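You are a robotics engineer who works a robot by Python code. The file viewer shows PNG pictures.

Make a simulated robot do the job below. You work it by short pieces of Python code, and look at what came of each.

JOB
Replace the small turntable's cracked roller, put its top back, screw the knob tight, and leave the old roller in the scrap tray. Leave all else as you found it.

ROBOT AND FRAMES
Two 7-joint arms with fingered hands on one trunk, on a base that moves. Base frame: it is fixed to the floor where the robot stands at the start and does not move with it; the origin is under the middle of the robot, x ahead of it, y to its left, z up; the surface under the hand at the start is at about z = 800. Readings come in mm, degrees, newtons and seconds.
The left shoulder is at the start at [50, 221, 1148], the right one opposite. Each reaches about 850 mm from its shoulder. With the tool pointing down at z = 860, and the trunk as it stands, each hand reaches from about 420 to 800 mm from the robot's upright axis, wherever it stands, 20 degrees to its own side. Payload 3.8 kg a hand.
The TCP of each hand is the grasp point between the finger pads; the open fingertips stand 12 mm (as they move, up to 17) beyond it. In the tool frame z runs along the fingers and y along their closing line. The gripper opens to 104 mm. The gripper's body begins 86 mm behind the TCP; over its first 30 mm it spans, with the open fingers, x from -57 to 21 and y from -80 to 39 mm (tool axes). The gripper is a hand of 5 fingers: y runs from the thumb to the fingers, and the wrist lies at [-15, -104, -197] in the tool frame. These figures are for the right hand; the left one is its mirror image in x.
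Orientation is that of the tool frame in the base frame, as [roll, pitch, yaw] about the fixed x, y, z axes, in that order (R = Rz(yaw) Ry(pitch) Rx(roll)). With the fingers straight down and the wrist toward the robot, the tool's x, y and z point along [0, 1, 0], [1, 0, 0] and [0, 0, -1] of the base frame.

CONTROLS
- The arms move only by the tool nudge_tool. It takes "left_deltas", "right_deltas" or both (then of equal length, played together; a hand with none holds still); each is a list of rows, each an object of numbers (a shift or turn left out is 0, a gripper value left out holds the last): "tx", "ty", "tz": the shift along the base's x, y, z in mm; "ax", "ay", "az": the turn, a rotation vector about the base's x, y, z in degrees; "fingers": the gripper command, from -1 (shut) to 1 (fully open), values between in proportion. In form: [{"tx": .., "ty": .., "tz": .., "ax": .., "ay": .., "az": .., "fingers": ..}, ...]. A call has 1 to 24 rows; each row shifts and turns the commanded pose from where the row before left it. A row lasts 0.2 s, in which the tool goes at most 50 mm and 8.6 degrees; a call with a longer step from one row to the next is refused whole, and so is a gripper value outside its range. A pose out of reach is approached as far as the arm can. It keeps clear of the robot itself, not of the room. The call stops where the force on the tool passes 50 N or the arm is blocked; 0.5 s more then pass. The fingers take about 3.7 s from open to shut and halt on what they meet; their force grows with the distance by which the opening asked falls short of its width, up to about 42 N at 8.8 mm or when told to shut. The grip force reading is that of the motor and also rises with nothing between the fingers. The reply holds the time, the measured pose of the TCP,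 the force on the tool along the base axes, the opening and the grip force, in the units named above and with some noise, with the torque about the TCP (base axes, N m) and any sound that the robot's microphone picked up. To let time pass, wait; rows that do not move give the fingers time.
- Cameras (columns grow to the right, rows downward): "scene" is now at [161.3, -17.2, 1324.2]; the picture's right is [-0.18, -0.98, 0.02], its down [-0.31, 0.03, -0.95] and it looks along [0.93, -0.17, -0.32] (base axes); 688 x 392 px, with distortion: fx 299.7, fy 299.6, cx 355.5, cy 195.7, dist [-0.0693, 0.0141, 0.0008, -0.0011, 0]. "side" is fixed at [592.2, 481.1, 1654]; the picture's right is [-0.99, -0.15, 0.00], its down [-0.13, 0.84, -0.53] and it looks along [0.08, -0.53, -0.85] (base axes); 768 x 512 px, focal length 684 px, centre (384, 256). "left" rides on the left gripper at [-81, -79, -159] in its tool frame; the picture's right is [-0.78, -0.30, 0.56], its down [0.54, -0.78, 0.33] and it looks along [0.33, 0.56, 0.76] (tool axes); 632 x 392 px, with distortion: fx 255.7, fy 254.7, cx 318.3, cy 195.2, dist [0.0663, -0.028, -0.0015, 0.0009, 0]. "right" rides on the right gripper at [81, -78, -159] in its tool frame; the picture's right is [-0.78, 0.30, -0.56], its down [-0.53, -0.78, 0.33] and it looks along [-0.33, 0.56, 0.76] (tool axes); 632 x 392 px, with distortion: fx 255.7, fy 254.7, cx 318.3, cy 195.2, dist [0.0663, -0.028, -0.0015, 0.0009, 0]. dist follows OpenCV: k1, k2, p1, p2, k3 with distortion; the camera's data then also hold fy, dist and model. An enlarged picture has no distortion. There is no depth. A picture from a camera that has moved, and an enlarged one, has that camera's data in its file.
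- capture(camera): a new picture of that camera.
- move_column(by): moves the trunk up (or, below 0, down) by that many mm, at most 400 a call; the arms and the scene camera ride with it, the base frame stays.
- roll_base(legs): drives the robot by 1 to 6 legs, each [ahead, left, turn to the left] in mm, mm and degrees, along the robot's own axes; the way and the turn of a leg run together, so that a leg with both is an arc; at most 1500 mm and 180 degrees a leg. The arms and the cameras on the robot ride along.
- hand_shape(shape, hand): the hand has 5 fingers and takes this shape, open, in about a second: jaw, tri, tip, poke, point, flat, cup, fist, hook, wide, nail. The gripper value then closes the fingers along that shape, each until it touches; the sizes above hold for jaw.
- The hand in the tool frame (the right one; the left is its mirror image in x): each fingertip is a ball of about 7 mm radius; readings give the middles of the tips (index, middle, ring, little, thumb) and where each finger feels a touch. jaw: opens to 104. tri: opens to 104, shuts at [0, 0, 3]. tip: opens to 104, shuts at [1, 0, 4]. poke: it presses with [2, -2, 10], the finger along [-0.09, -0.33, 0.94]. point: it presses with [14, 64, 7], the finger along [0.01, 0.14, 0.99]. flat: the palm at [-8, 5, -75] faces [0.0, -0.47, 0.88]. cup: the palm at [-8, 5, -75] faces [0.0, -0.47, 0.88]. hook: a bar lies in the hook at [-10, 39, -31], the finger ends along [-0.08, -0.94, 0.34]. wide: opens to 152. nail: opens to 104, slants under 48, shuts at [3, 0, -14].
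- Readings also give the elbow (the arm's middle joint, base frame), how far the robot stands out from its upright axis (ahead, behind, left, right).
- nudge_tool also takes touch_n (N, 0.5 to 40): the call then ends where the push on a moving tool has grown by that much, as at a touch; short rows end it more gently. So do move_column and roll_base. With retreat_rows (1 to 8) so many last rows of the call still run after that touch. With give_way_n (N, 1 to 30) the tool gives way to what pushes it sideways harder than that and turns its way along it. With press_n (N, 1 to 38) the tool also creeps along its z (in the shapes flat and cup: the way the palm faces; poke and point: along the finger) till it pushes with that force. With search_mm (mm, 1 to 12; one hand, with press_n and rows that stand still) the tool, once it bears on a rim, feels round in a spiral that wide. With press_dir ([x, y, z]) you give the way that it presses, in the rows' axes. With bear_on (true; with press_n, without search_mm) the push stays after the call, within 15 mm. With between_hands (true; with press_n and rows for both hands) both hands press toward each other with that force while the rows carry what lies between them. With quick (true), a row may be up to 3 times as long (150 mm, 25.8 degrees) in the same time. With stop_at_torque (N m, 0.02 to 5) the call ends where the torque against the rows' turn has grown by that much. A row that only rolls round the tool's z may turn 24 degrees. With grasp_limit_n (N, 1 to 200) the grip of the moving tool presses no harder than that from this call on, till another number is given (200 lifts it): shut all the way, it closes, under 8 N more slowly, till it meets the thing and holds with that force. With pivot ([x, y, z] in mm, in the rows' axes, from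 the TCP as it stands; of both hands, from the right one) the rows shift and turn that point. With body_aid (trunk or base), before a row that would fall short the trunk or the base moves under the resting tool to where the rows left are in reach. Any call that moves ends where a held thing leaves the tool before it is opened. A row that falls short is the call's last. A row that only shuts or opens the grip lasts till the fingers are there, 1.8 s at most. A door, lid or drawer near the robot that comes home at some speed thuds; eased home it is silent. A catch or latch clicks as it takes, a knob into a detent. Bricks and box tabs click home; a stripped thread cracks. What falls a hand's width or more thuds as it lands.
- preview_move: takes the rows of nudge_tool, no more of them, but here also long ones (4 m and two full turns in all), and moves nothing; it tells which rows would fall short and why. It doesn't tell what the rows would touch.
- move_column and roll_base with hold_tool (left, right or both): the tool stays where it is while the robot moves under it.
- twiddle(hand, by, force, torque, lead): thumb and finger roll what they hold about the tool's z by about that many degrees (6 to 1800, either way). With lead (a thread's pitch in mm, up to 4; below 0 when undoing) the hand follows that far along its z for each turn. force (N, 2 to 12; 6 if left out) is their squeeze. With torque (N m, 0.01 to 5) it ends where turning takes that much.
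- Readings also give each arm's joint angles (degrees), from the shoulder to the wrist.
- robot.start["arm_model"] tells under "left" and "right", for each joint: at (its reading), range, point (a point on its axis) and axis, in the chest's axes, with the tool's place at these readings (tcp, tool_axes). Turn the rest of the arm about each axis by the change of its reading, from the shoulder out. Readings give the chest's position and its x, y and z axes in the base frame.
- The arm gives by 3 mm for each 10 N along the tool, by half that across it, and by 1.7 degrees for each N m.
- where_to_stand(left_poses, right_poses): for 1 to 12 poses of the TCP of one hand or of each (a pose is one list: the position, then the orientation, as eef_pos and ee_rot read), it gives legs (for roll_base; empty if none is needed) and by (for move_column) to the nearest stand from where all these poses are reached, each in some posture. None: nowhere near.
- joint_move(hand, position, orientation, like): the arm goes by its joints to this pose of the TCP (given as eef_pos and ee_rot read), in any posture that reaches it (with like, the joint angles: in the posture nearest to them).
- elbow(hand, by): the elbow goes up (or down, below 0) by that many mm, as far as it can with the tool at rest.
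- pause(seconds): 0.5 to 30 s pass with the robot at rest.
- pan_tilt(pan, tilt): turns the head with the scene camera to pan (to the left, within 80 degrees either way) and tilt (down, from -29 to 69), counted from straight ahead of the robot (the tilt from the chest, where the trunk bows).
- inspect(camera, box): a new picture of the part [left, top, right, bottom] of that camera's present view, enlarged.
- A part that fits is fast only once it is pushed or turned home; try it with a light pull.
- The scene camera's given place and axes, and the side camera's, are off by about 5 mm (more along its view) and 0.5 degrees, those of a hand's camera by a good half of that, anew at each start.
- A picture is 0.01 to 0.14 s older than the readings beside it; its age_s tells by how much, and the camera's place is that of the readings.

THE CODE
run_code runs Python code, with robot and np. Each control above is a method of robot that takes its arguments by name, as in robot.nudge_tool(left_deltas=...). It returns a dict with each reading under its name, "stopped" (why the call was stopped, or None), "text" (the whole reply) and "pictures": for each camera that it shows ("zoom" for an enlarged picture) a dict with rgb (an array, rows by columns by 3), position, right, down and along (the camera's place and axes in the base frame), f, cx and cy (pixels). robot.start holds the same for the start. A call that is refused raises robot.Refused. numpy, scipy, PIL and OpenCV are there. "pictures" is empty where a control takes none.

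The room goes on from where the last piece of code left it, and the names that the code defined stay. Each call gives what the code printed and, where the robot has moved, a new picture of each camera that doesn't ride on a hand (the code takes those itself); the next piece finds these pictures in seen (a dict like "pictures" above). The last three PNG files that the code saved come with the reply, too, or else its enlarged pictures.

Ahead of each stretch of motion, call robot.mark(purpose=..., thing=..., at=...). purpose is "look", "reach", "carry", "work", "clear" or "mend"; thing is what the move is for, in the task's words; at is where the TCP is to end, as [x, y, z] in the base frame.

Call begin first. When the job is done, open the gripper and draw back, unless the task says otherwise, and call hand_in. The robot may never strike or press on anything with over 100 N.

Request:
begin()

```text
The code runs in /workdir/runs/start0.
clock: 0.0
left_eef_pos: [411.2, 126.5, 1036.9]
left_ee_rot: [-179.9, 0.0, 90.1]
left_wrist_force: [0.2, -0.2, 0.5]
left_ft_torque: [0.03, -0.01, -0.01]
left_grip_width: 103.7
left_gripper_force: 0.0
left_shape: jaw
left_fingertips: [[-5.8, 57.5, 3.2], [11.0, 58.7, 3.6], [27.6, 60.1, -0.5], [43.0, 56.9, -19.3], [-0.4, -59.4, 1.3]]
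left_joint angles: [65.0, 42.1, -38.9, 137.3, 51.1, -115.2, 63.3]
left_elbow: [256.8, 403.9, 1040.3]
right_eef_pos: [495.7, -252.8, 980.5]
right_ee_rot: [-179.9, 0.0, 90.0]
right_wrist_force: [-0.6, 0.9, 0.5]
right_ft_torque: [0.0, -0.03, -0.01]
right_grip_width: 103.8
right_gripper_force: 0.1
right_shape: jaw
right_fingertips: [[5.5, 58.6, 3.0], [-10.5, 59.4, 3.9], [-27.5, 58.7, -0.1], [-42.4, 56.9, -19.1], [0.7, -59.2, 1.8]]
right_joint angles: [53.7, 65.6, -35.2, 123.7, -124.2, 84.1, -135.0]
right_elbow: [161.5, -481.5, 1070.8]
trunk travel left (down, up): [-226.0, 231.0]
robot x, y, heading: [1.0, 1.4, -0.0]
stands out: [572.0, 316.0, 472.0, 558.0]
chest position: [11.0, 0.2, 1152.6]
chest axes: [[0.9901, 0.0, -0.1401], [0.0, 1.0, 0.0], [0.1401, 0.0, 0.9901]]
head pan, tilt: [-10.2, 10.5]
at 0 s; pictures: scene, side
```

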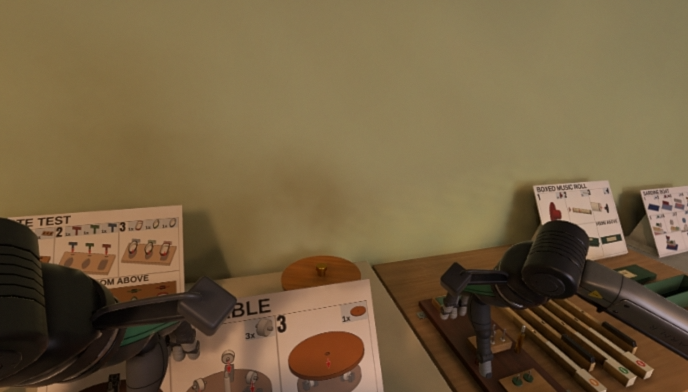

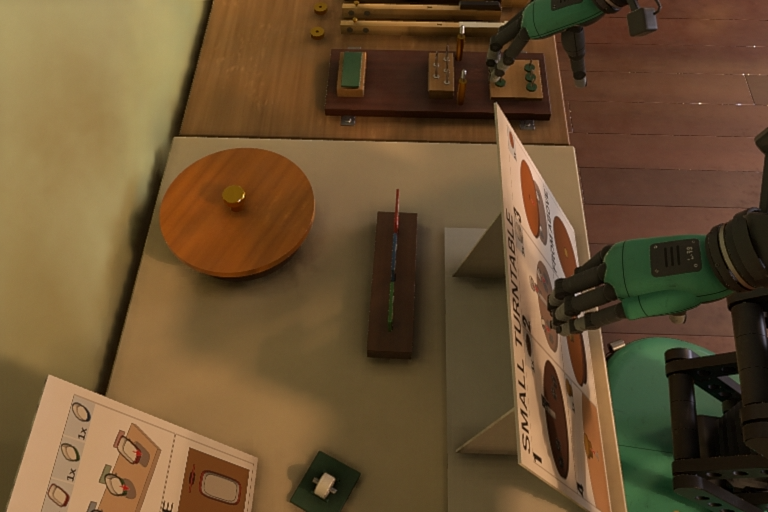

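```python
from PIL import Image
import json
def save(p,name,scale=1):
    im=Image.fromarray(p['rgb'])
    if scale!=1: im=im.resize((int(im.width*scale),int(im.height*scale)),Image.LANCZOS)
    im.save(name)
print(robot.start.keys())
print(json.dumps(robot.start['arm_model'],default=str))
for c in ['left','right']:
    r=robot.capture(camera=c); print(r['pictures'].keys())
    p=r['pictures'][c]; save(p,c+'.png',2); print({k:v for k,v in p.items() if k!='rgb'})
r=robot.capture(camera='side'); p=r['pictures']['side']; save(p,'side.png',2); print({k:v for k,v in p.items() if k!='rgb'})
```

```text
dict_keys(['stopped', 'text', 'clock', 'left_eef_pos', 'left_ee_rot', 'left_wrist_force', 'left_ft_torque', 'left_grip_width', 'left_gripper_force', 'left_shape', 'left_fingertips', 'left_joint angles', 'left_elbow', 'right_eef_pos', 'right_ee_rot', 'right_wrist_force', 'right_ft_torque', 'right_grip_width', 'right_gripper_force', 'right_shape', 'right_fingertips', 'right_joint angles', 'right_elbow', 'trunk travel left (down, up)', 'robot x, y, heading', 'stands out', 'chest position', 'chest axes', 'head pan, tilt', 'pictures', 'arm_model'])
{"left": {"at": [64.96, 42.06, -38.89, 137.27, 51.06, -115.17, 63.27], "range": [[-66.0, 170.0], [-23.0, 147.0], [-147.0, 147.0], [2.0, 144.0], [-164.0, 164.0], [-115.0, 115.0], [-172.0, 172.0]], "point": [[39.7, 152.1, 0.2], [39.7, 221.1, 0.2], [98.6, 279.8, -27.3], [257.2, 403.0, -75.9], [284.8, 321.4, -9.0], [282.1, 141.2, 122.3], [321.0, 141.2, 83.4]], "axis": [[0.0, -1.0, 0.0], [0.4231, 0.0, 0.9061], [-0.6727, -0.6699, 0.3142], [0.2067, -0.5779, -0.7895], [0.0121, 0.8084, -0.5886], [-0.631, -0.4505, -0.6316], [-0.7072, -0.0008, 0.707]], "slides": [false, false, false, false, false, false, false], "tcp": [413.1, 126.3, -58.5], "tool_axes":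 [[-0.001, 1.0, 0.0001], [0.9902, 0.001, 0.1393], [0.1393, 0.0002, -0.9902]]}, "right": {"at": [53.73, 65.64, -35.17, 123.72, -124.16, 84.13, -135.01], "range": [[-66.0, 170.0], [-23.0, 147.0], [-147.0, 147.0], [2.0, 144.0], [-164.0, 164.0], [-115.0, 115.0], [-172.0, 172.0]], "point": [[39.7, -152.0, 0.2], [39.7, -221.1, 0.2], [68.8, -300.9, -21.1], [163.6, -480.1, -60.7], [246.5, -424.8, -16.3], [373.4, -267.9, 78.6], [412.4, -267.9, 39.8]], "axis": [[0.0, -1.0, 0.0], [-0.5914, 0.0, -0.8064], [0.3326, -0.911, -0.2439], [-0.2599, -0.3371, 0.9049], [0.5694, 0.7034, 0.4256], [-0.4994, 0.7071, -0.5005], [0.7078, -0.0001, -0.7064]], "slides": [false, false, false, false, false, false, false], "tcp": [504.5, -252.9, -102.0], "tool_axes": [[0.0, 1.0, -0.0001], [0.9901, 0.0, 0.1402], [0.1402, -0.0001, -0.9901]]}}
dict_keys(['left'])
{'position': array([ 334.4,   45.3, 1196.3]), 'right': array([-0.2959, -0.7772, -0.5554]), 'down': array([-0.7782,  0.5333, -0.3316]), 'along': array([ 0.5539,  0.3341, -0.7626]), 'f': 255.7, 'cx': 318.3, 'cy': 195.2, 'fy': 254.7, 'dist': array([ 0.0663, -0.028 , -0.0015,  0.0009,  0.    ]), 'model': 'radial', 'age_s': 0.027}
dict_keys(['right'])
{'position': array([ 418.5, -172.2, 1141.8]), 'right': array([ 0.2971, -0.7756,  0.5571]), 'down': array([-0.7767, -0.5355, -0.3316]), 'along': array([ 0.5555, -0.3341, -0.7614]), 'f': 255.7, 'cx': 318.3, 'cy': 195.2, 'fy': 254.7, 'dist': array([ 0.0663, -0.028 , -0.0015,  0.0009,  0.    ]), 'model': 'radial', 'age_s': 0.03}
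{'position': array([ 592.2,  481.1, 1654. ]), 'right': array([-0.9879, -0.155 ,  0.    ]), 'down': array([-0.1312,  0.8364, -0.5322]), 'along': array([ 0.0825, -0.5258, -0.8466]), 'f': 684.3, 'cx': 384.0, 'cy': 256.0, 'age_s': 0.104}
at 0 s; pictures: left.png, right.png, side.png
```

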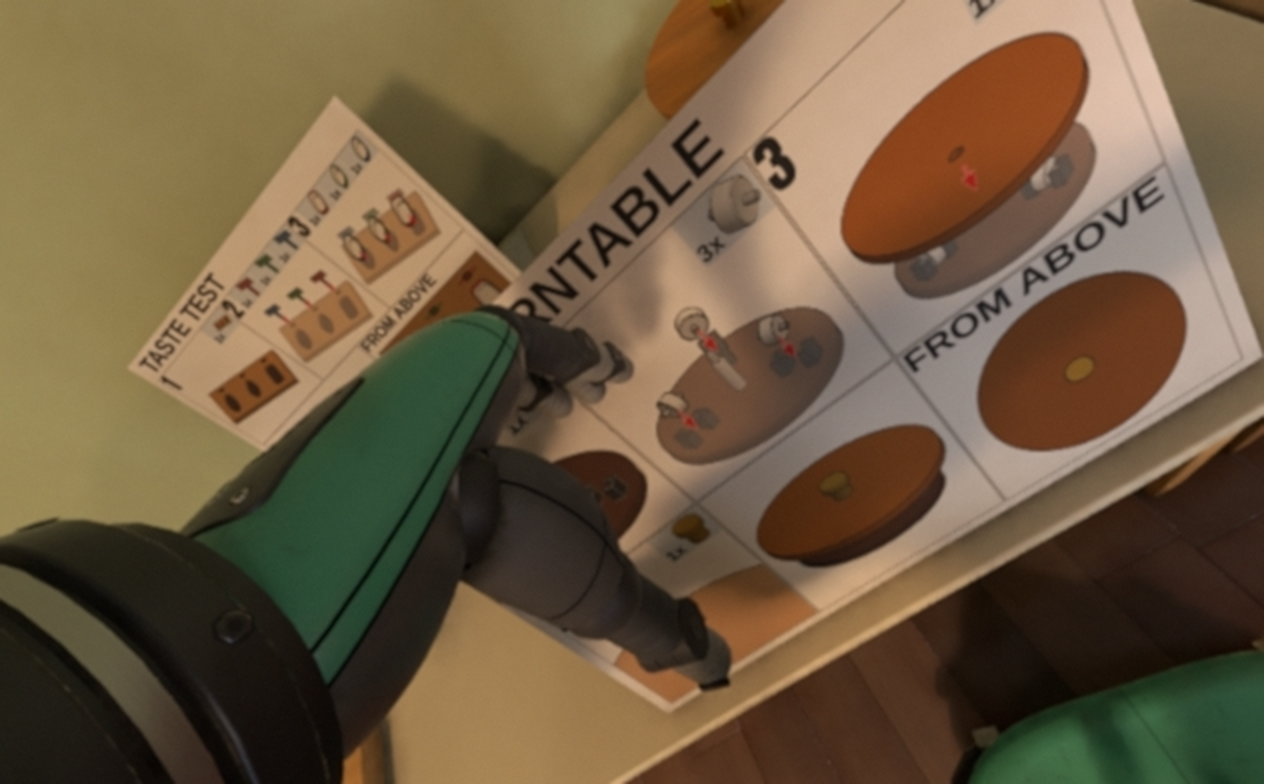

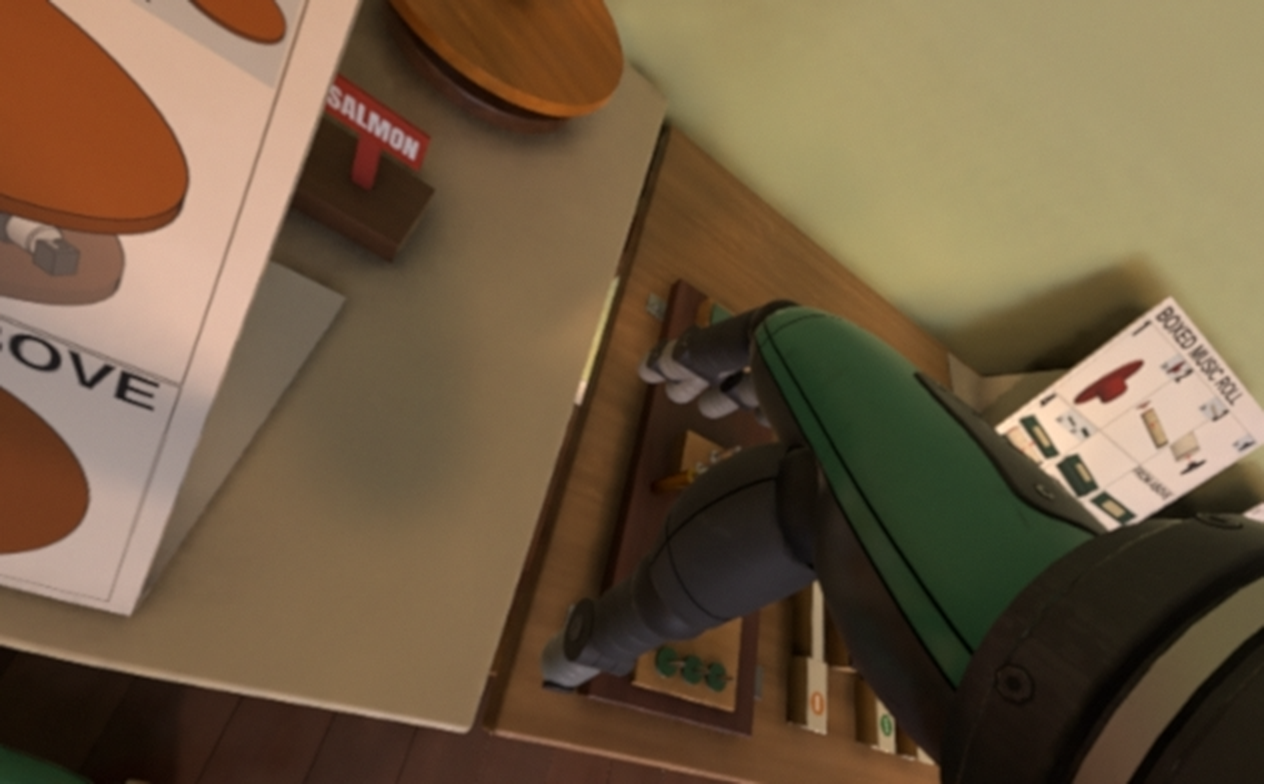

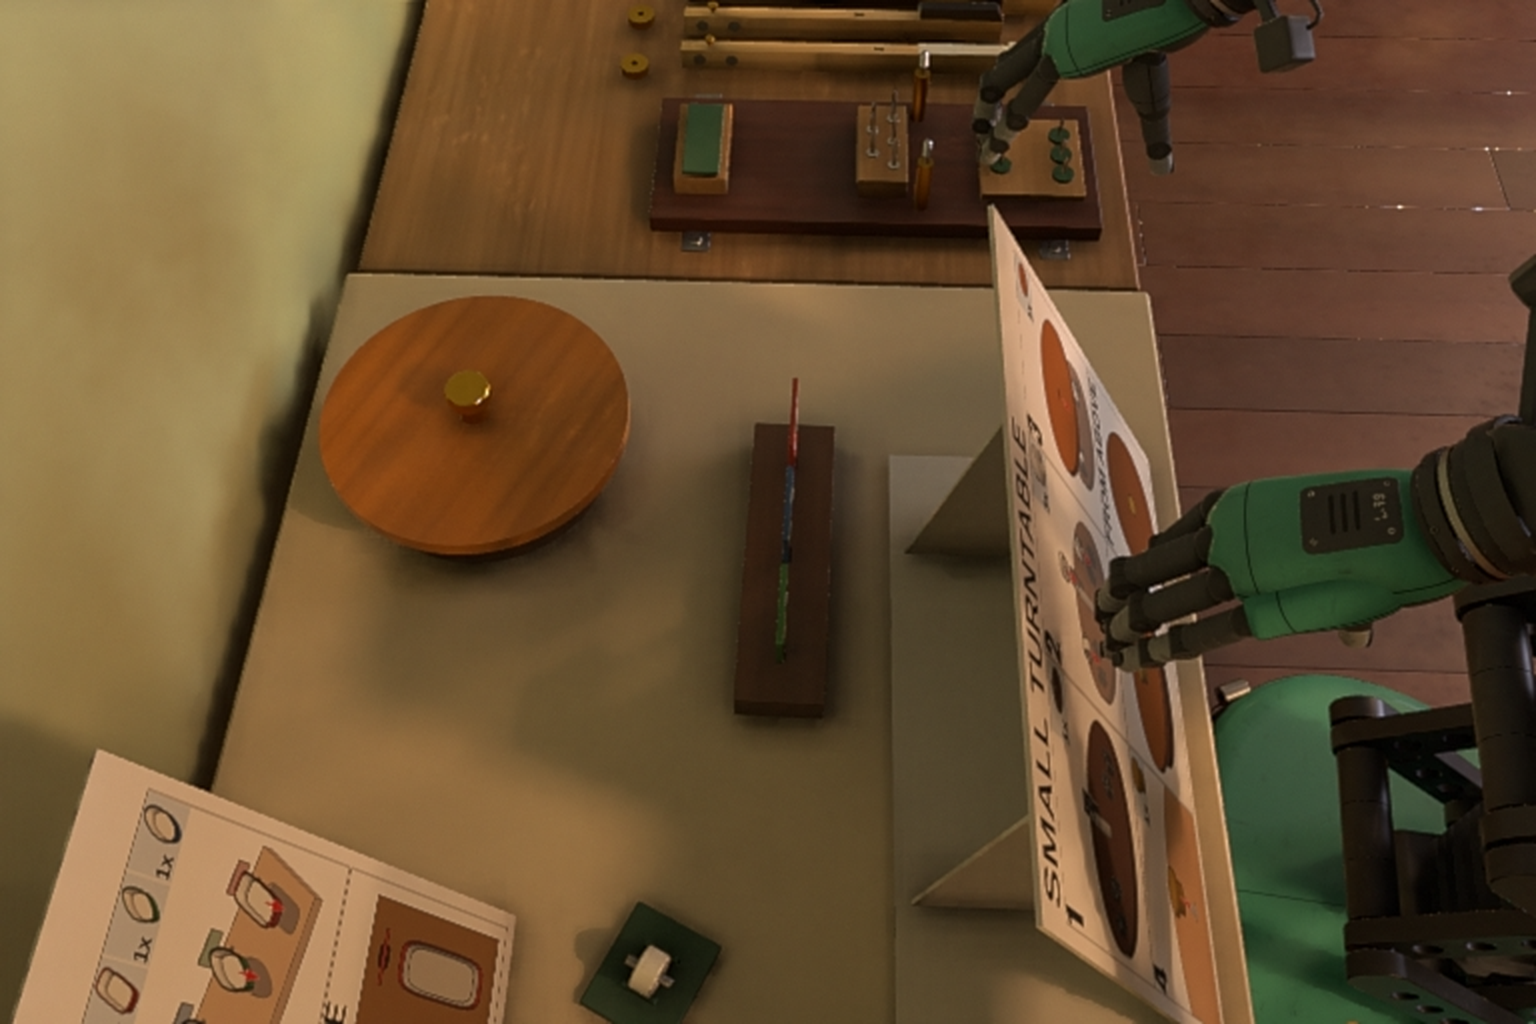

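```python
import cv2
from scipy.spatial.transform import Rotation as Rot
def ray(p,u,v):
    if p.get('dist') is not None:
        K=np.array([[p['f'],0,p['cx']],[0,p.get('fy',p['f']),p['cy']],[0,0,1]])
        x,y=cv2.undistortPoints(np.array([[[u,v]]],float),K,np.array(p['dist'],float))[0,0]
    else:
        x=(u-p['cx'])/p['f']; y=(v-p['cy'])/p.get('fy',p['f'])
    d=np.array(p['along'])+x*np.array(p['right'])+y*np.array(p['down'])
    return np.array(p['position'],float),d/np.linalg.norm(d)
def onz(p,u,v,z):
    o,d=ray(p,u,v); return o+d*(z-o[2])/d[2]
def proj(p,P):
    P=np.atleast_2d(np.array(P,float))-np.array(p['position'])
    C=np.stack([P@np.array(p['right']),P@np.array(p['down']),P@np.array(p['along'])],1)
    K=np.array([[p['f'],0,p['cx']],[0,p.get('fy',p['f']),p['cy']],[0,0,1]])
    dist=np.array(p['dist'],float) if p.get('dist') is not None else np.zeros(5)
    return cv2.projectPoints(C,np.zeros(3),np.zeros(3),K,dist)[0][:,0,:]
def tri(*rays):
    A=np.zeros((3,3));b=np.zeros(3)
    for o,d in rays:
        M=np.eye(3)-np.outer(d,d);A+=M;b+=M@o
    X=np.linalg.solve(A,b)
    return X,[float(np.linalg.norm(np.cross(X-o,d))) for o,d in rays]
def zoom(cam,box,name=None):
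    r=robot.inspect(camera=cam,box=[int(b) for b in box]); p=r['pictures']['zoom']
    if name: save(p,name)
    return p
np.set_printoptions(precision=1,suppress=True)
S0=robot.capture(camera='side')['pictures']['side']
z1=zoom('side',[150,135,330,290],'z1.png'); print(z1['rgb'].shape,{k:v for k,v in z1.items() if k!='rgb'})
z2=zoom('side',[275,437,375,512],'z2.png'); print(z2['rgb'].shape)
z3=zoom('left',[300,60,500,260],'z3.png')
for uv in [(173,137),(575,147),(325,486),(378,212),(417,213),(412,358),(367,356),(445,228),(100,400)]:
    print(uv,onz(S0,*uv,800))
```

```text
(512, 768, 3) {'position': array([ 592.2,  481.1, 1654. ]), 'right': array([-1. , -0.2,  0. ]), 'down': array([-0.1,  0.8, -0.5]), 'along': array([ 0.1, -0.5, -0.8]), 'f': 2260.3, 'cx': 859.7, 'cy': 399.7, 'age_s': 0.104}
(512, 768, 3)
(173, 137) [1056.5 -225.   800. ]
(575, 147) [ 399.  -306.2  800. ]
(325, 486) [695.1 288.5 800. ]
(378, 212) [ 696.9 -126.7  800. ]
(417, 213) [ 637.5 -134.2  800. ]
(412, 358) [613.  105.3 800. ]
(367, 356) [673.4 111.8 800. ]
(445, 228) [ 592. -113.  800.]
(100, 400) [1006.4  226.8  800. ]
at 0 s; pictures: z1.png, z2.png, z3.png
```

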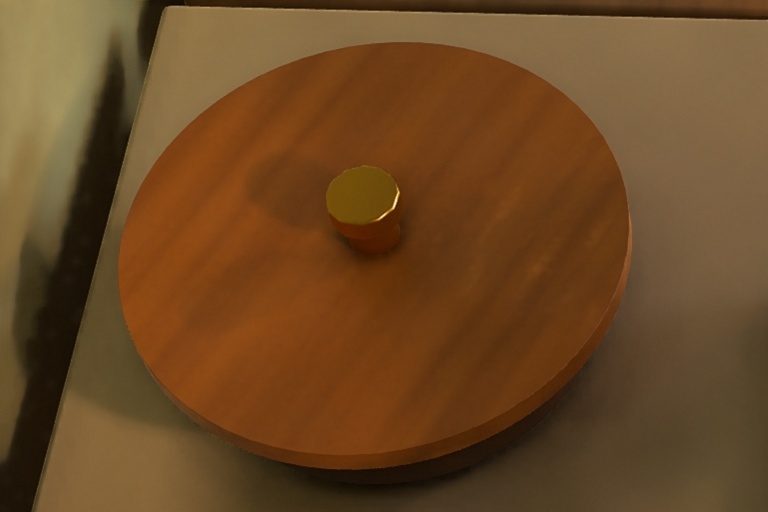

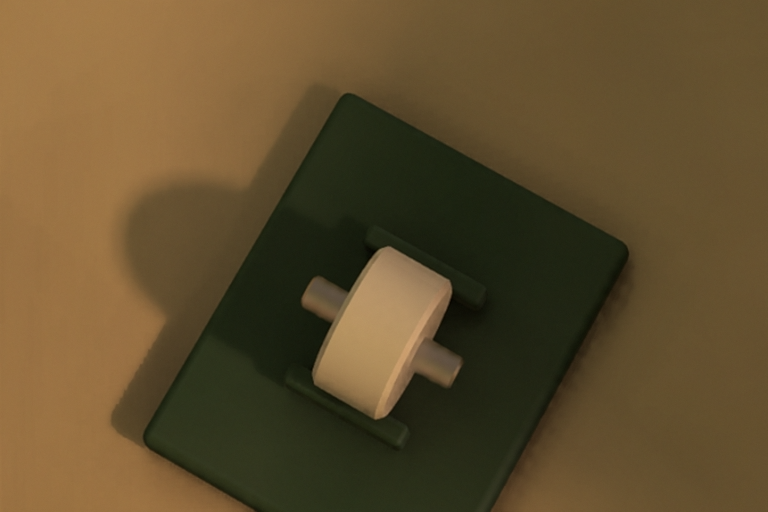

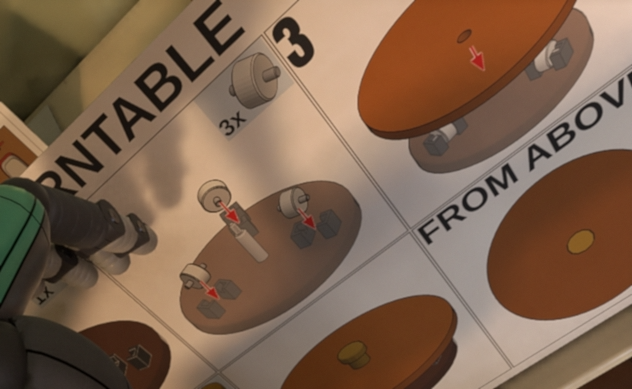

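```python
robot.mark(purpose='look',thing='scrap tray',at=[411,126,1037])
r=robot.pan_tilt(pan=30,tilt=25); print(r['text'])
p=robot.capture(camera='scene')['pictures']['scene']; save(p,'a.png',2); H1=p
```

```text
clock: 1.5
left_eef_pos: [411.1, 126.5, 1036.9]
left_ee_rot: [-179.9, 0.0, 90.1]
left_wrist_force: [0.1, 0.2, 0.1]
left_ft_torque: [-0.02, 0.01, 0.01]
left_grip_width: 103.7
left_gripper_force: 0.1
left_shape: jaw
left_fingertips: [[-5.8, 57.5, 3.2], [11.0, 58.7, 3.6], [27.6, 60.1, -0.5], [43.0, 56.9, -19.3], [-0.4, -59.4, 1.3]]
left_joint angles: [65.0, 42.1, -38.9, 137.3, 51.1, -115.2, 63.3]
left_elbow: [256.8, 403.9, 1040.3]
right_eef_pos: [495.7, -252.8, 980.5]
right_ee_rot: [-179.9, 0.0, 90.0]
right_wrist_force: [-0.2, 0.3, 0.1]
right_ft_torque: [0.03, 0.01, 0.04]
right_grip_width: 103.8
right_gripper_force: 0.1
right_shape: jaw
right_fingertips: [[5.5, 58.6, 3.0], [-10.5, 59.4, 3.9], [-27.5, 58.7, -0.1], [-42.4, 56.9, -19.1], [0.7, -59.2, 1.8]]
right_joint angles: [53.7, 65.6, -35.2, 123.7, -124.2, 84.1, -135.0]
right_elbow: [161.5, -481.5, 1070.8]
trunk travel left (down, up): [-226.0, 231.0]
robot x, y, heading: [1.0, 1.4, -0.0]
stands out: [572.0, 316.0, 472.0, 558.0]
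chest position: [11.0, 0.2, 1152.6]
chest axes: [[0.9901, 0.0, -0.1401], [0.0, 1.0, 0.0], [0.1401, 0.0, 0.9901]]
head pan, tilt: [30.0, 24.9]
at 1 s; pictures: scene, side, a.png
```

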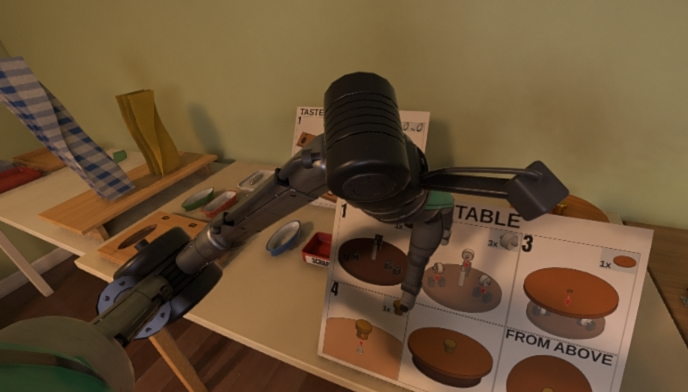

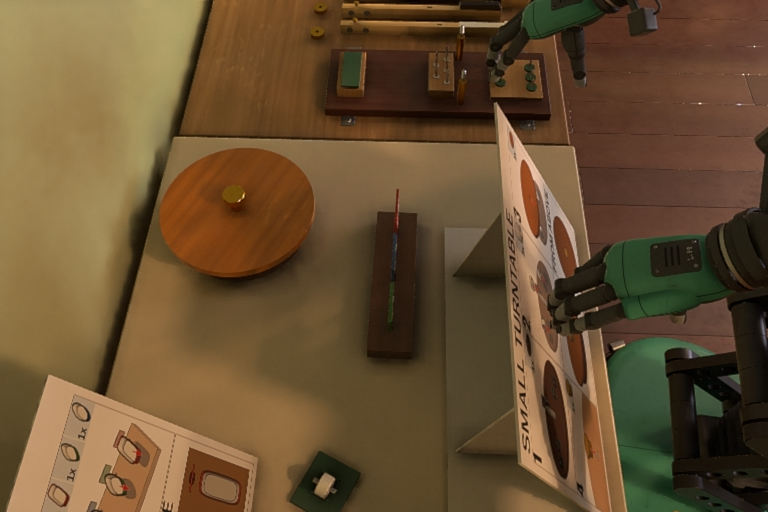

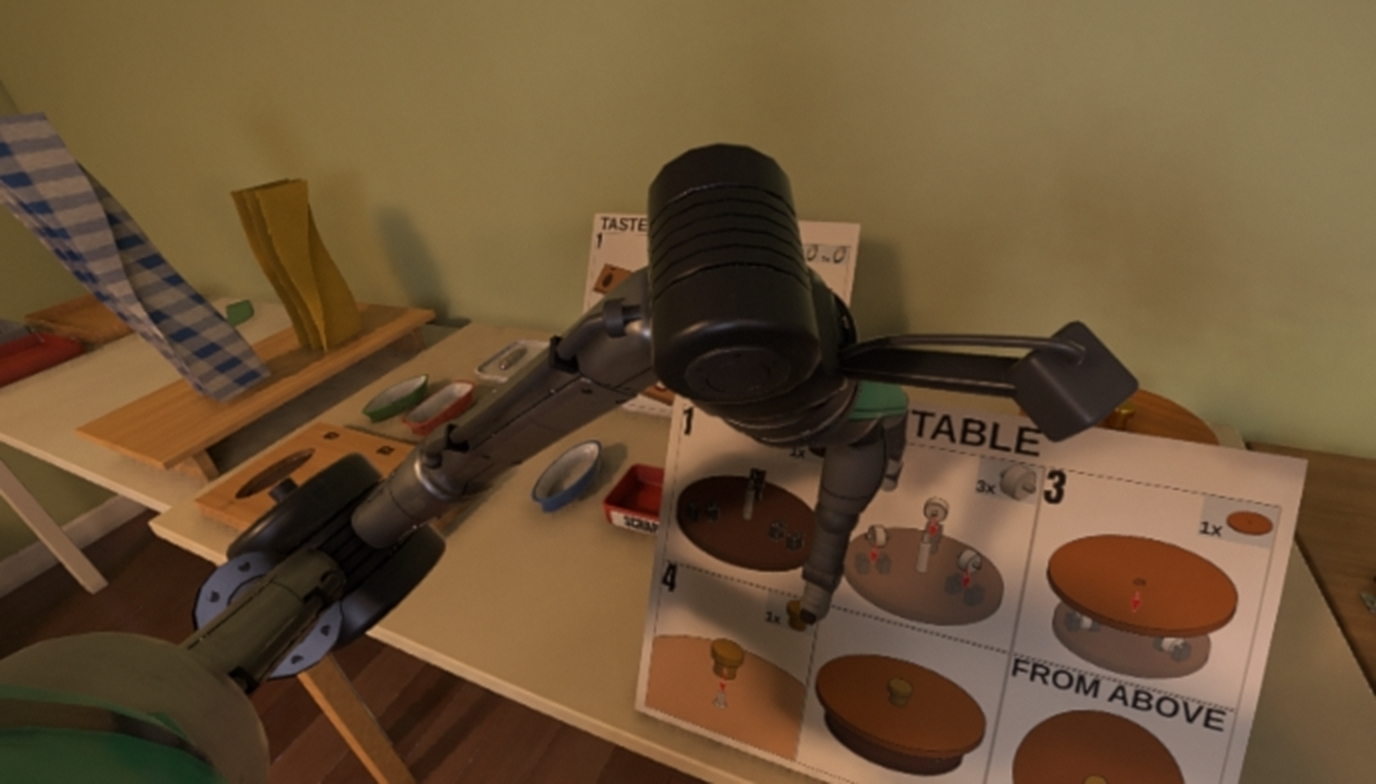

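```python
z1=zoom('scene',[315,215,525,385],'z1.png')
z2=zoom('scene',[255,200,365,280],'z2.png')
z3=zoom('right',[170,0,340,110],'z3.png'); ZR=z3
print({k:v for k,v in H1.items() if k!='rgb'})
for uv in [(302,252),(315,233),(332,235),(304,261),(328,268),(75,262),(186,315),(235,162),(621,214)]:
    print(uv,onz(H1,*uv,800),onz(H1,*uv,830))
print('card top right',tri(ray(H1,653,229.5),ray(S0,495.5,103)))
print('card top left',tri(ray(H1,337,197),ray(S0,519,463)))
print('knob',tri(ray(H1,561,206),ray(S0,234,194)))
print('table corner',tri(ray(H1,621,214),ray(S0,173,137)))
```

```text
{'position': array([ 145.6,   47.5, 1301.9]), 'right': array([ 0.5, -0.9, -0.1]), 'down': array([-0.5, -0.2, -0.8]), 'along': array([ 0.7,  0.5, -0.5]), 'f': 299.7, 'cx': 355.5, 'cy': 195.7, 'fy': 299.6, 'dist': array([-0.1,  0. ,  0. , -0. ,  0. ]), 'model': 'radial', 'age_s': 0.042}
(302, 252) [546.2 470.6 800. ] [522.3 445.3 830. ]
(315, 233) [621.6 485.5 800. ] [593.1 459.3 830. ]
(332, 235) [634.1 438.7 800. ] [604.9 415.3 830. ]
(304, 261) [523.  446.1 800. ] [500.5 422.3 830. ]
(328, 268) [529.5 380.6 800. ] [506.5 360.7 830. ]
(75, 262) [ 234.9 1012.4  800. ] [229.6 954.7 830. ]
(186, 315) [284.6 572.  800. ] [276.3 540.6 830. ]
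(235, 162) [ 861.3 1081.7  800. ] [ 818.5 1019.9  830. ]
(621, 214) [1038.6 -240.5  800. ] [ 985.2 -223.3  830. ]
card top right (array([ 552.2, -120.9, 1060.8]), [0.14303508603048112, 0.1430350860304331])
card top left (array([ 495.8,  299.2, 1036.4]), [5.078351464165835, 5.078351464165946])
knob (array([896.7, -74.3, 870.2]), [1.5058853888807004, 1.5058853888807768])
table corner (array([1070. , -247.7,  779.1]), [4.258228971040611, 4.258228971040745])
at 1 s; pictures: z1.png, z2.png, z3.png
```

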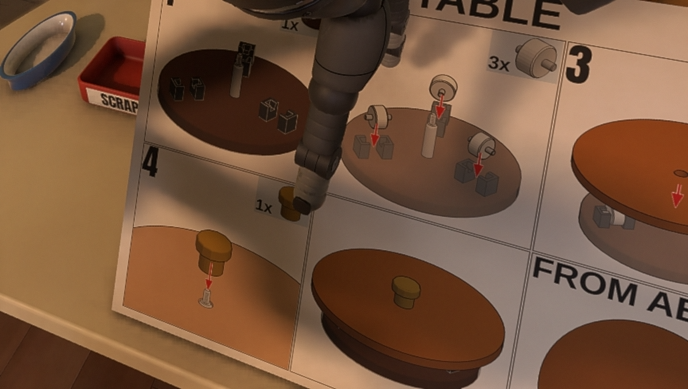

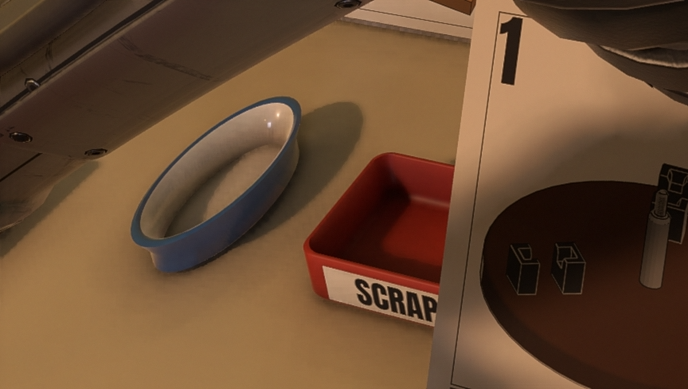

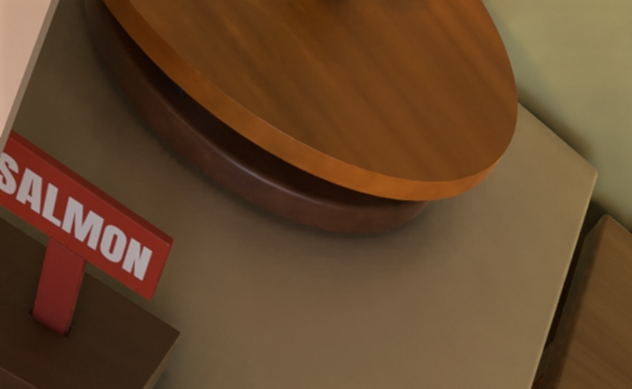

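```python
R0=robot.capture(camera='right')['pictures']['right']
L0=robot.capture(camera='left')['pictures']['left']
ZS=zoom('side',[150,135,330,290])
print('far table corner',tri(ray(ZR,598,172),ray(ZS,163,7)))
print('near table corner',tri(ray(R0,236,364),ray(S0,574.5,146.5)))
print('block corner',tri(ray(ZR,179,331),ray(S0,377.5,212)))
print('salmon top corner',tri(ray(ZR,173,239),ray(S0,397.5,189.5)))
print('card foot corner',tri(ray(R0,172.5,149),ray(S0,445,228)))
from scipy.optimize import least_squares
ptsS=[(119,262),(140,183),(200,112),(290,61),(400,42),(500,60),(580,115),(622,185),(629,230),(610,300),(550,380),(470,430),(360,455),(260,440),(170,385),(130,325)]
ptsR=[(485,0),(508,45),(518,100),(510,140),(480,171),(430,181),(370,172),(300,146),(230,105),(170,55),(125,5)]
def res(x):
    o=[]
    for P,pts in((ZS,ptsS),(ZR,ptsR)):
        for uv in pts:
            q=onz(P,*uv,x[2]); o.append(np.hypot(q[0]-x[0],q[1]-x[1])-x[3])
    return o
s=least_squares(res,[897,-74,845,110]); print(s.x,np.array(res(s.x)))
for z in (830,840,850):
    f=lambda x:[np.hypot(*(onz(ZS,*uv,z)[:2]-x[:2]))-x[2] for uv in ptsS]
    s2=least_squares(f,[897,-74,110]); c=s2.x
    o,d=ray(ZS,363,195); t=((c[:2]-o[:2])@d[:2])/(d[:2]@d[:2]); 
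    print(z,c,'knob top',o+t*d,'knob dia',74/ZS['f']*t*(d@ZS['along']))
zoom('side',[560,290,768,512],'z1.png')
zoom('left',[440,180,632,392],'z2.png')
zoom('scene',[100,270,330,392],'z3.png')
```

```text
far table corner (array([1056.1, -224.4,  799.1]), [0.9132539194353083, 0.9132539194354067])
near table corner (array([ 404.7, -296.3,  812.7]), [2.155133975831272, 2.1551339758311663])
block corner (array([ 694.2, -107.4,  826.8]), [0.24011136936758914, 0.24011136936764674])
salmon top corner (array([ 664.7, -102. ,  894.5]), [0.11440291892706347, 0.11440291892694751])
card foot corner (array([ 592. , -107.9,  807.5]), [0.0528239970983279, 0.05282399709845955])
[889.4 -60.3 862.1 110. ] [-0.2  1.3  1.6  1.8  1.1  0.  -1.9 -1.2 -0.5 -1.5 -0.9 -0.3 -0.2 -1.4
 -2.  -1.2  1.6  1.5 -1.3 -2.2 -2.2 -1.9 -1.   1.2  3.2  3.5  3.1]
830 [902.2 -83.1 114.2] knob top [902.  -83.3 860. ] knob dia 32.560086965158305
840 [898.5 -76.3 112.8] knob top [898.2 -76.4 869.6] knob dia 32.16494026121706
850 [894.7 -69.4 111.4] knob top [894.4 -69.6 879.2] knob dia 31.769793620089306
at 1 s; pictures: z1.png, z2.png, z3.png
```

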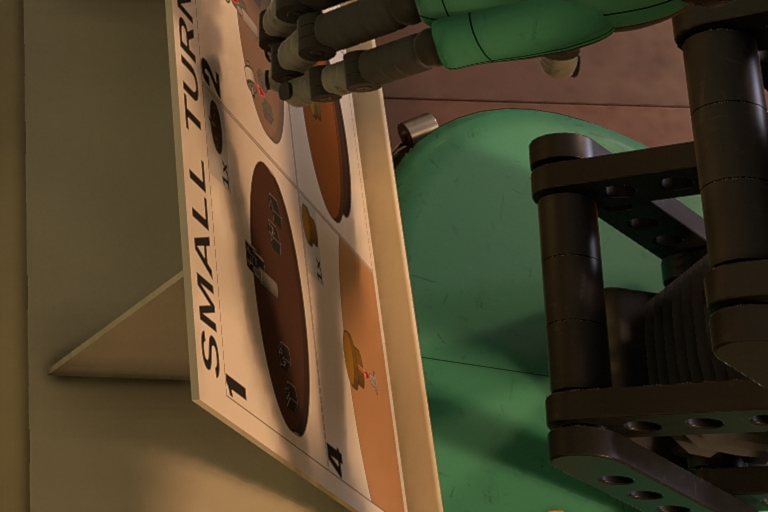

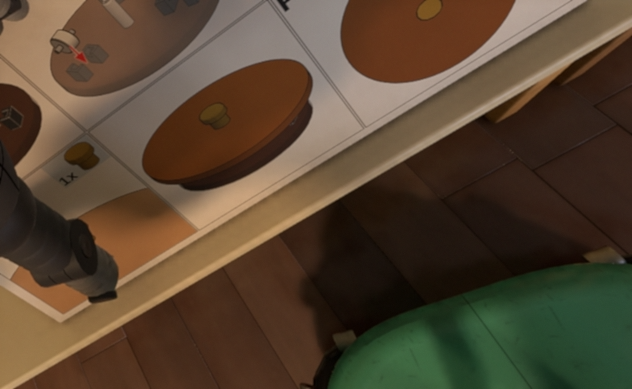

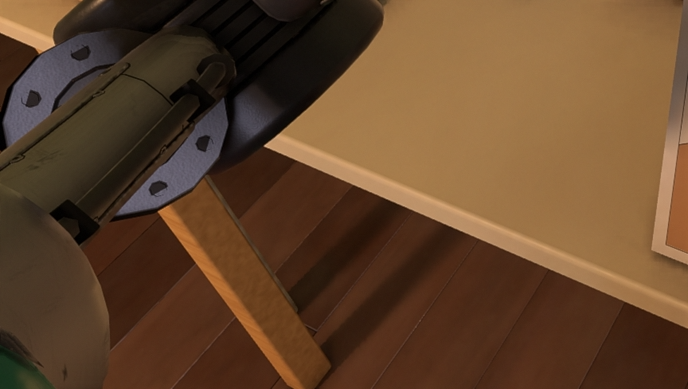

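```python
zl=zoom('left',[440,180,632,392]); zh=zoom('scene',[100,270,330,392])
print('right leg foot',onz(zl,492,120,0),'left leg foot',onz(zh,320,380,0),onz(zh,295,305,0))
print('base front',onz(zl,470,292,250),onz(zl,470,292,300))
AM=robot.start['arm_model']
def RM(rpy): return Rot.from_euler('xyz',rpy,degrees=True).as_matrix()
def RPY(R): return Rot.from_matrix(R).as_euler('xyz',degrees=True)
def rod(a,t):
    K=np.array([[0,-a[2],a[1]],[a[2],0,-a[0]],[-a[1],a[0],0]]); return np.eye(3)+np.sin(t)*K+(1-np.cos(t))*K@K
ARM={h:dict(at=np.array(AM[h]['at']),rng=np.array(AM[h]['range']),pt=np.array(AM[h]['point']),ax=np.array(AM[h]['axis'])/np.linalg.norm(AM[h]['axis'],axis=1)[:,None],tcp=np.array(AM[h]['tcp']),R=np.array(AM[h]['tool_axes']).T) for h in AM}
def fk(h,q,cp,cR):
    m=ARM[h]; R=cR.copy(); t=np.array(cp,float); pts=[]
    for i in range(7):
        pts.append(R@m['pt'][i]+t)
        Ri=rod(m['ax'][i],np.radians(q[i]-m['at'][i]))
        t=t+R@(m['pt'][i]-Ri@m['pt'][i]); R=R@Ri
    return R@m['tcp']+t,R@m['R'],np.array(pts)
st=robot.start
cp=np.array(st['chest position']); cR=np.array(st['chest axes']).T
for h in ('left','right'):
    p,R,pts=fk(h,st[h+'_joint angles'],cp,cR); print(p,RPY(R)); print(pts); print((pts-p)@R)
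print(robot.where_to_stand(right_poses=[[893,-66,875,180,0,90]])['text'])
print(robot.where_to_stand(right_poses=[[893,-66,875,180,0,110]])['text'])
print(robot.where_to_stand(left_poses=[[893,-66,835,180,0,80]])['text'])
print(robot.where_to_stand(left_poses=[[893,-66,835,180,0,80],[570,410,860,180,0,90]],right_poses=[[893,-66,875,180,0,110]])['text'])
```

```text
right leg foot [ 436.3 -230.9    0. ] left leg foot [289.2 966.2   0. ] [ 338.1 1096.1    0. ]
base front [236.  -10.6 250. ] [241.2  -7.7 300. ]
[ 411.7  126.7 1036.9] [-180.    -0.    90.1]
[[  50.3  152.3 1147.2]
 [  50.3  221.3 1147.2]
 [ 104.8  280.  1111.8]
 [ 255.   403.4 1041.6]
 [ 291.6  321.7 1104. ]
 [ 307.3  141.5 1234.3]
 [ 340.3  141.5 1190.3]]
[[  26.2 -361.3 -110. ]
 [  95.2 -361.2 -110. ]
 [ 153.8 -306.7  -74.6]
 [ 276.9 -156.3   -4.4]
 [ 195.2 -119.8  -66.8]
 [  15.  -104.5 -197.3]
 [  15.   -71.4 -153.3]]
[ 496.3 -252.5  980.5] [-180.   -0.   90.]
[[  50.3 -151.8 1147.2]
 [  50.3 -220.9 1147.2]
 [  76.2 -300.7 1122. ]
 [ 164.6 -479.8 1069.4]
 [ 252.9 -424.5 1101.6]
 [ 391.9 -267.6 1177.7]
 [ 425.  -267.5 1133.8]]
[[ 100.8 -446.  -166.6]
 [  31.7 -446.  -166.6]
 [ -48.1 -420.1 -141.4]
 [-227.2 -331.8  -88.8]
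 [-171.9 -243.5 -121.1]
 [ -15.  -104.5 -197.2]
 [ -15.   -71.3 -153.3]]
legs: [[225.0, 75.0, 0.0]]
by: -100.0
legs: [[225.0, 75.0, 0.0]]
by: -100.0
legs: [[150.0, 0.0, 0.0], [0.0, 0.0, -30.0]]
by: -100.0
legs: [[150.0, -75.0, 0.0]]
by: -200.0
at 1 s; pictures: scene, side, 021_zoom.png, 022_zoom.png
```

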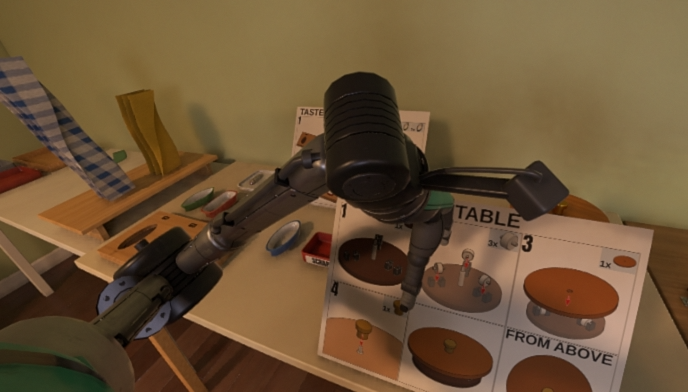

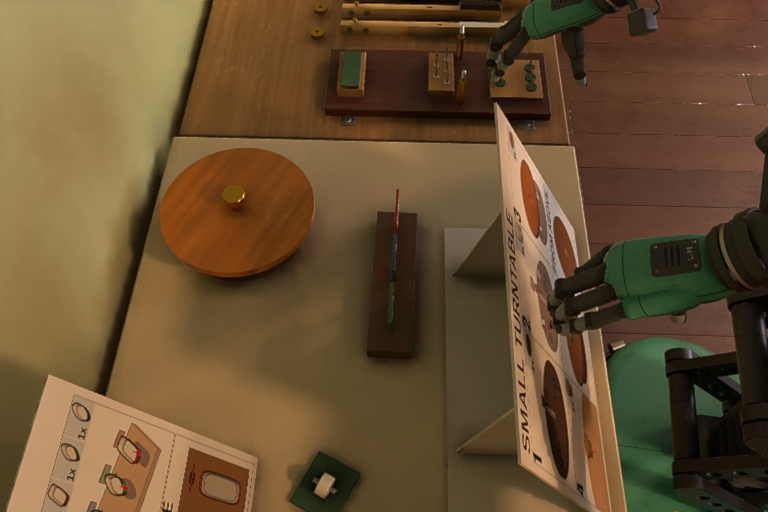

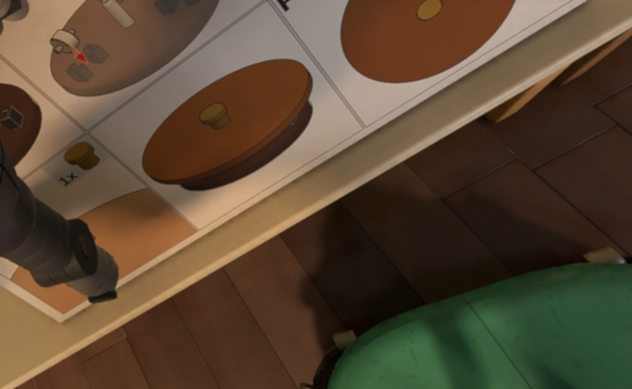

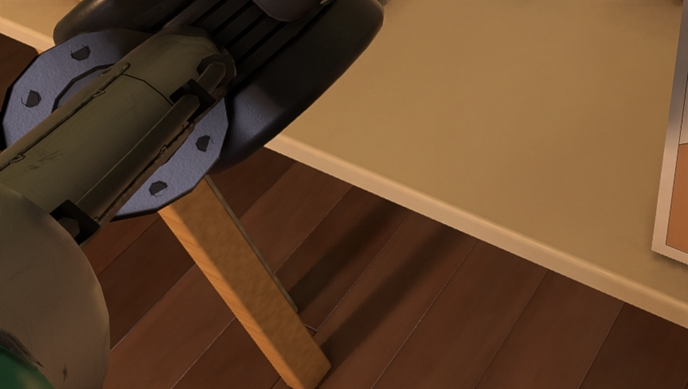

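```python
print('card BL',onz(L0,335,355,805),onz(H1,318.5,354,805),tri(ray(L0,335,355),ray(H1,318.5,354)))
print('card BR',onz(R0,65,306,805))
print('card TL',onz(S0,519,463,1060),onz(S0,495.5,103,1060))
print('taste TR',tri(ray(S0,48.5,375.5),ray(H1,430,112),ray(L0,168,48)))
print('taste TL',tri(ray(H1,298,107),ray(L0,64,183)),onz(H1,298,107,1060),onz(L0,64,183,1060))
print('taste BR',onz(S0,258,458,803),'BL',onz(L0,131,223,803))
for uv in [(575,147),(600,330),(625,510),(568,140),(556,35)]: print('edge',onz(S0,*uv,800))
for uv in [(305,391),(500,280),(631,205)]: print('edge L',onz(L0,*uv,800))
for uv in [(0,324),(236,364),(245,365),(420,391)]: print('edge R',onz(R0,*uv,800))
zb=zoom('side',[560,200,768,512],'z1.png')
zb2=zoom('side',[560,290,768,512])
def sym(a,b):
    o,d1=ray(zb2,*a); _,d2=ray(zb2,*b)
    s=least_squares(lambda t:[(d1*t[0]-d2*t[1])[2],(2*o+d1*t[0]+d2*t[1])[1]],[1000,1000]); return o+d1*s.x[0],o+d2*s.x[1]
print(sym((531,150),(549,455)))
print(sym((680,0),(712,350)))
for uv in [(325,114),(550,119),(318,451),(361,473),(290,500)]: print(uv,onz(S0,*uv,800))
```

```text
card BL [356.2 284.6 805. ] [346.6 276.2 805. ] (array([355.1, 287.9, 790.7]), [4.943720302496826, 4.943720302496916])
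card BR [ 405.2 -129.4  805. ]
card TL [ 502.5  302.3 1060. ] [ 552.1 -121.4 1060. ]
taste TR (array([ 935.5,  289. , 1058.9]), [1.0745872804955412, 5.322885899173272, 5.231759490950245])
taste TL (array([ 846.3,  667.7, 1067.7]), [3.264657628826782, 3.264657628826595]) [ 859.5  681.6 1060. ] [ 890.6  718.5 1060. ]
taste BR [783.5 268.8 803. ] BL [1003.1  973.5  803. ]
edge [ 399.  -306.2  800. ]
edge [362.2  23.7 800. ]
edge [335.3 260.3 800. ]
edge [ 410.5 -319.7  800. ]
edge [ 436.  -575.6  800. ]
edge L [328.5 357.2 800. ]
edge L [365.2  36.  800. ]
edge L [ 383.3 -109.7  800. ]
edge R [378.1 -99.3 800. ]
edge R [ 406.2 -301.9  800. ]
edge R [ 408.1 -312.6  800. ]
edge R [ 457.2 -616.4  800. ]
(array([ 150.5, -123. ,  462.9]), array([152.2, 123. , 462.9]))
(array([ 138.4, -122. ,  718.1]), array([146. , 122. , 718.1]))
(325, 114) [ 818.3 -314.7  800. ]
(550, 119) [ 441.2 -362.3  800. ]
(318, 451) [712.3 248.  800. ]
(361, 473) [654.5 266.3 800. ]
(290, 500) [733.5 311.1 800. ]
at 1 s; pictures: z1.png
```

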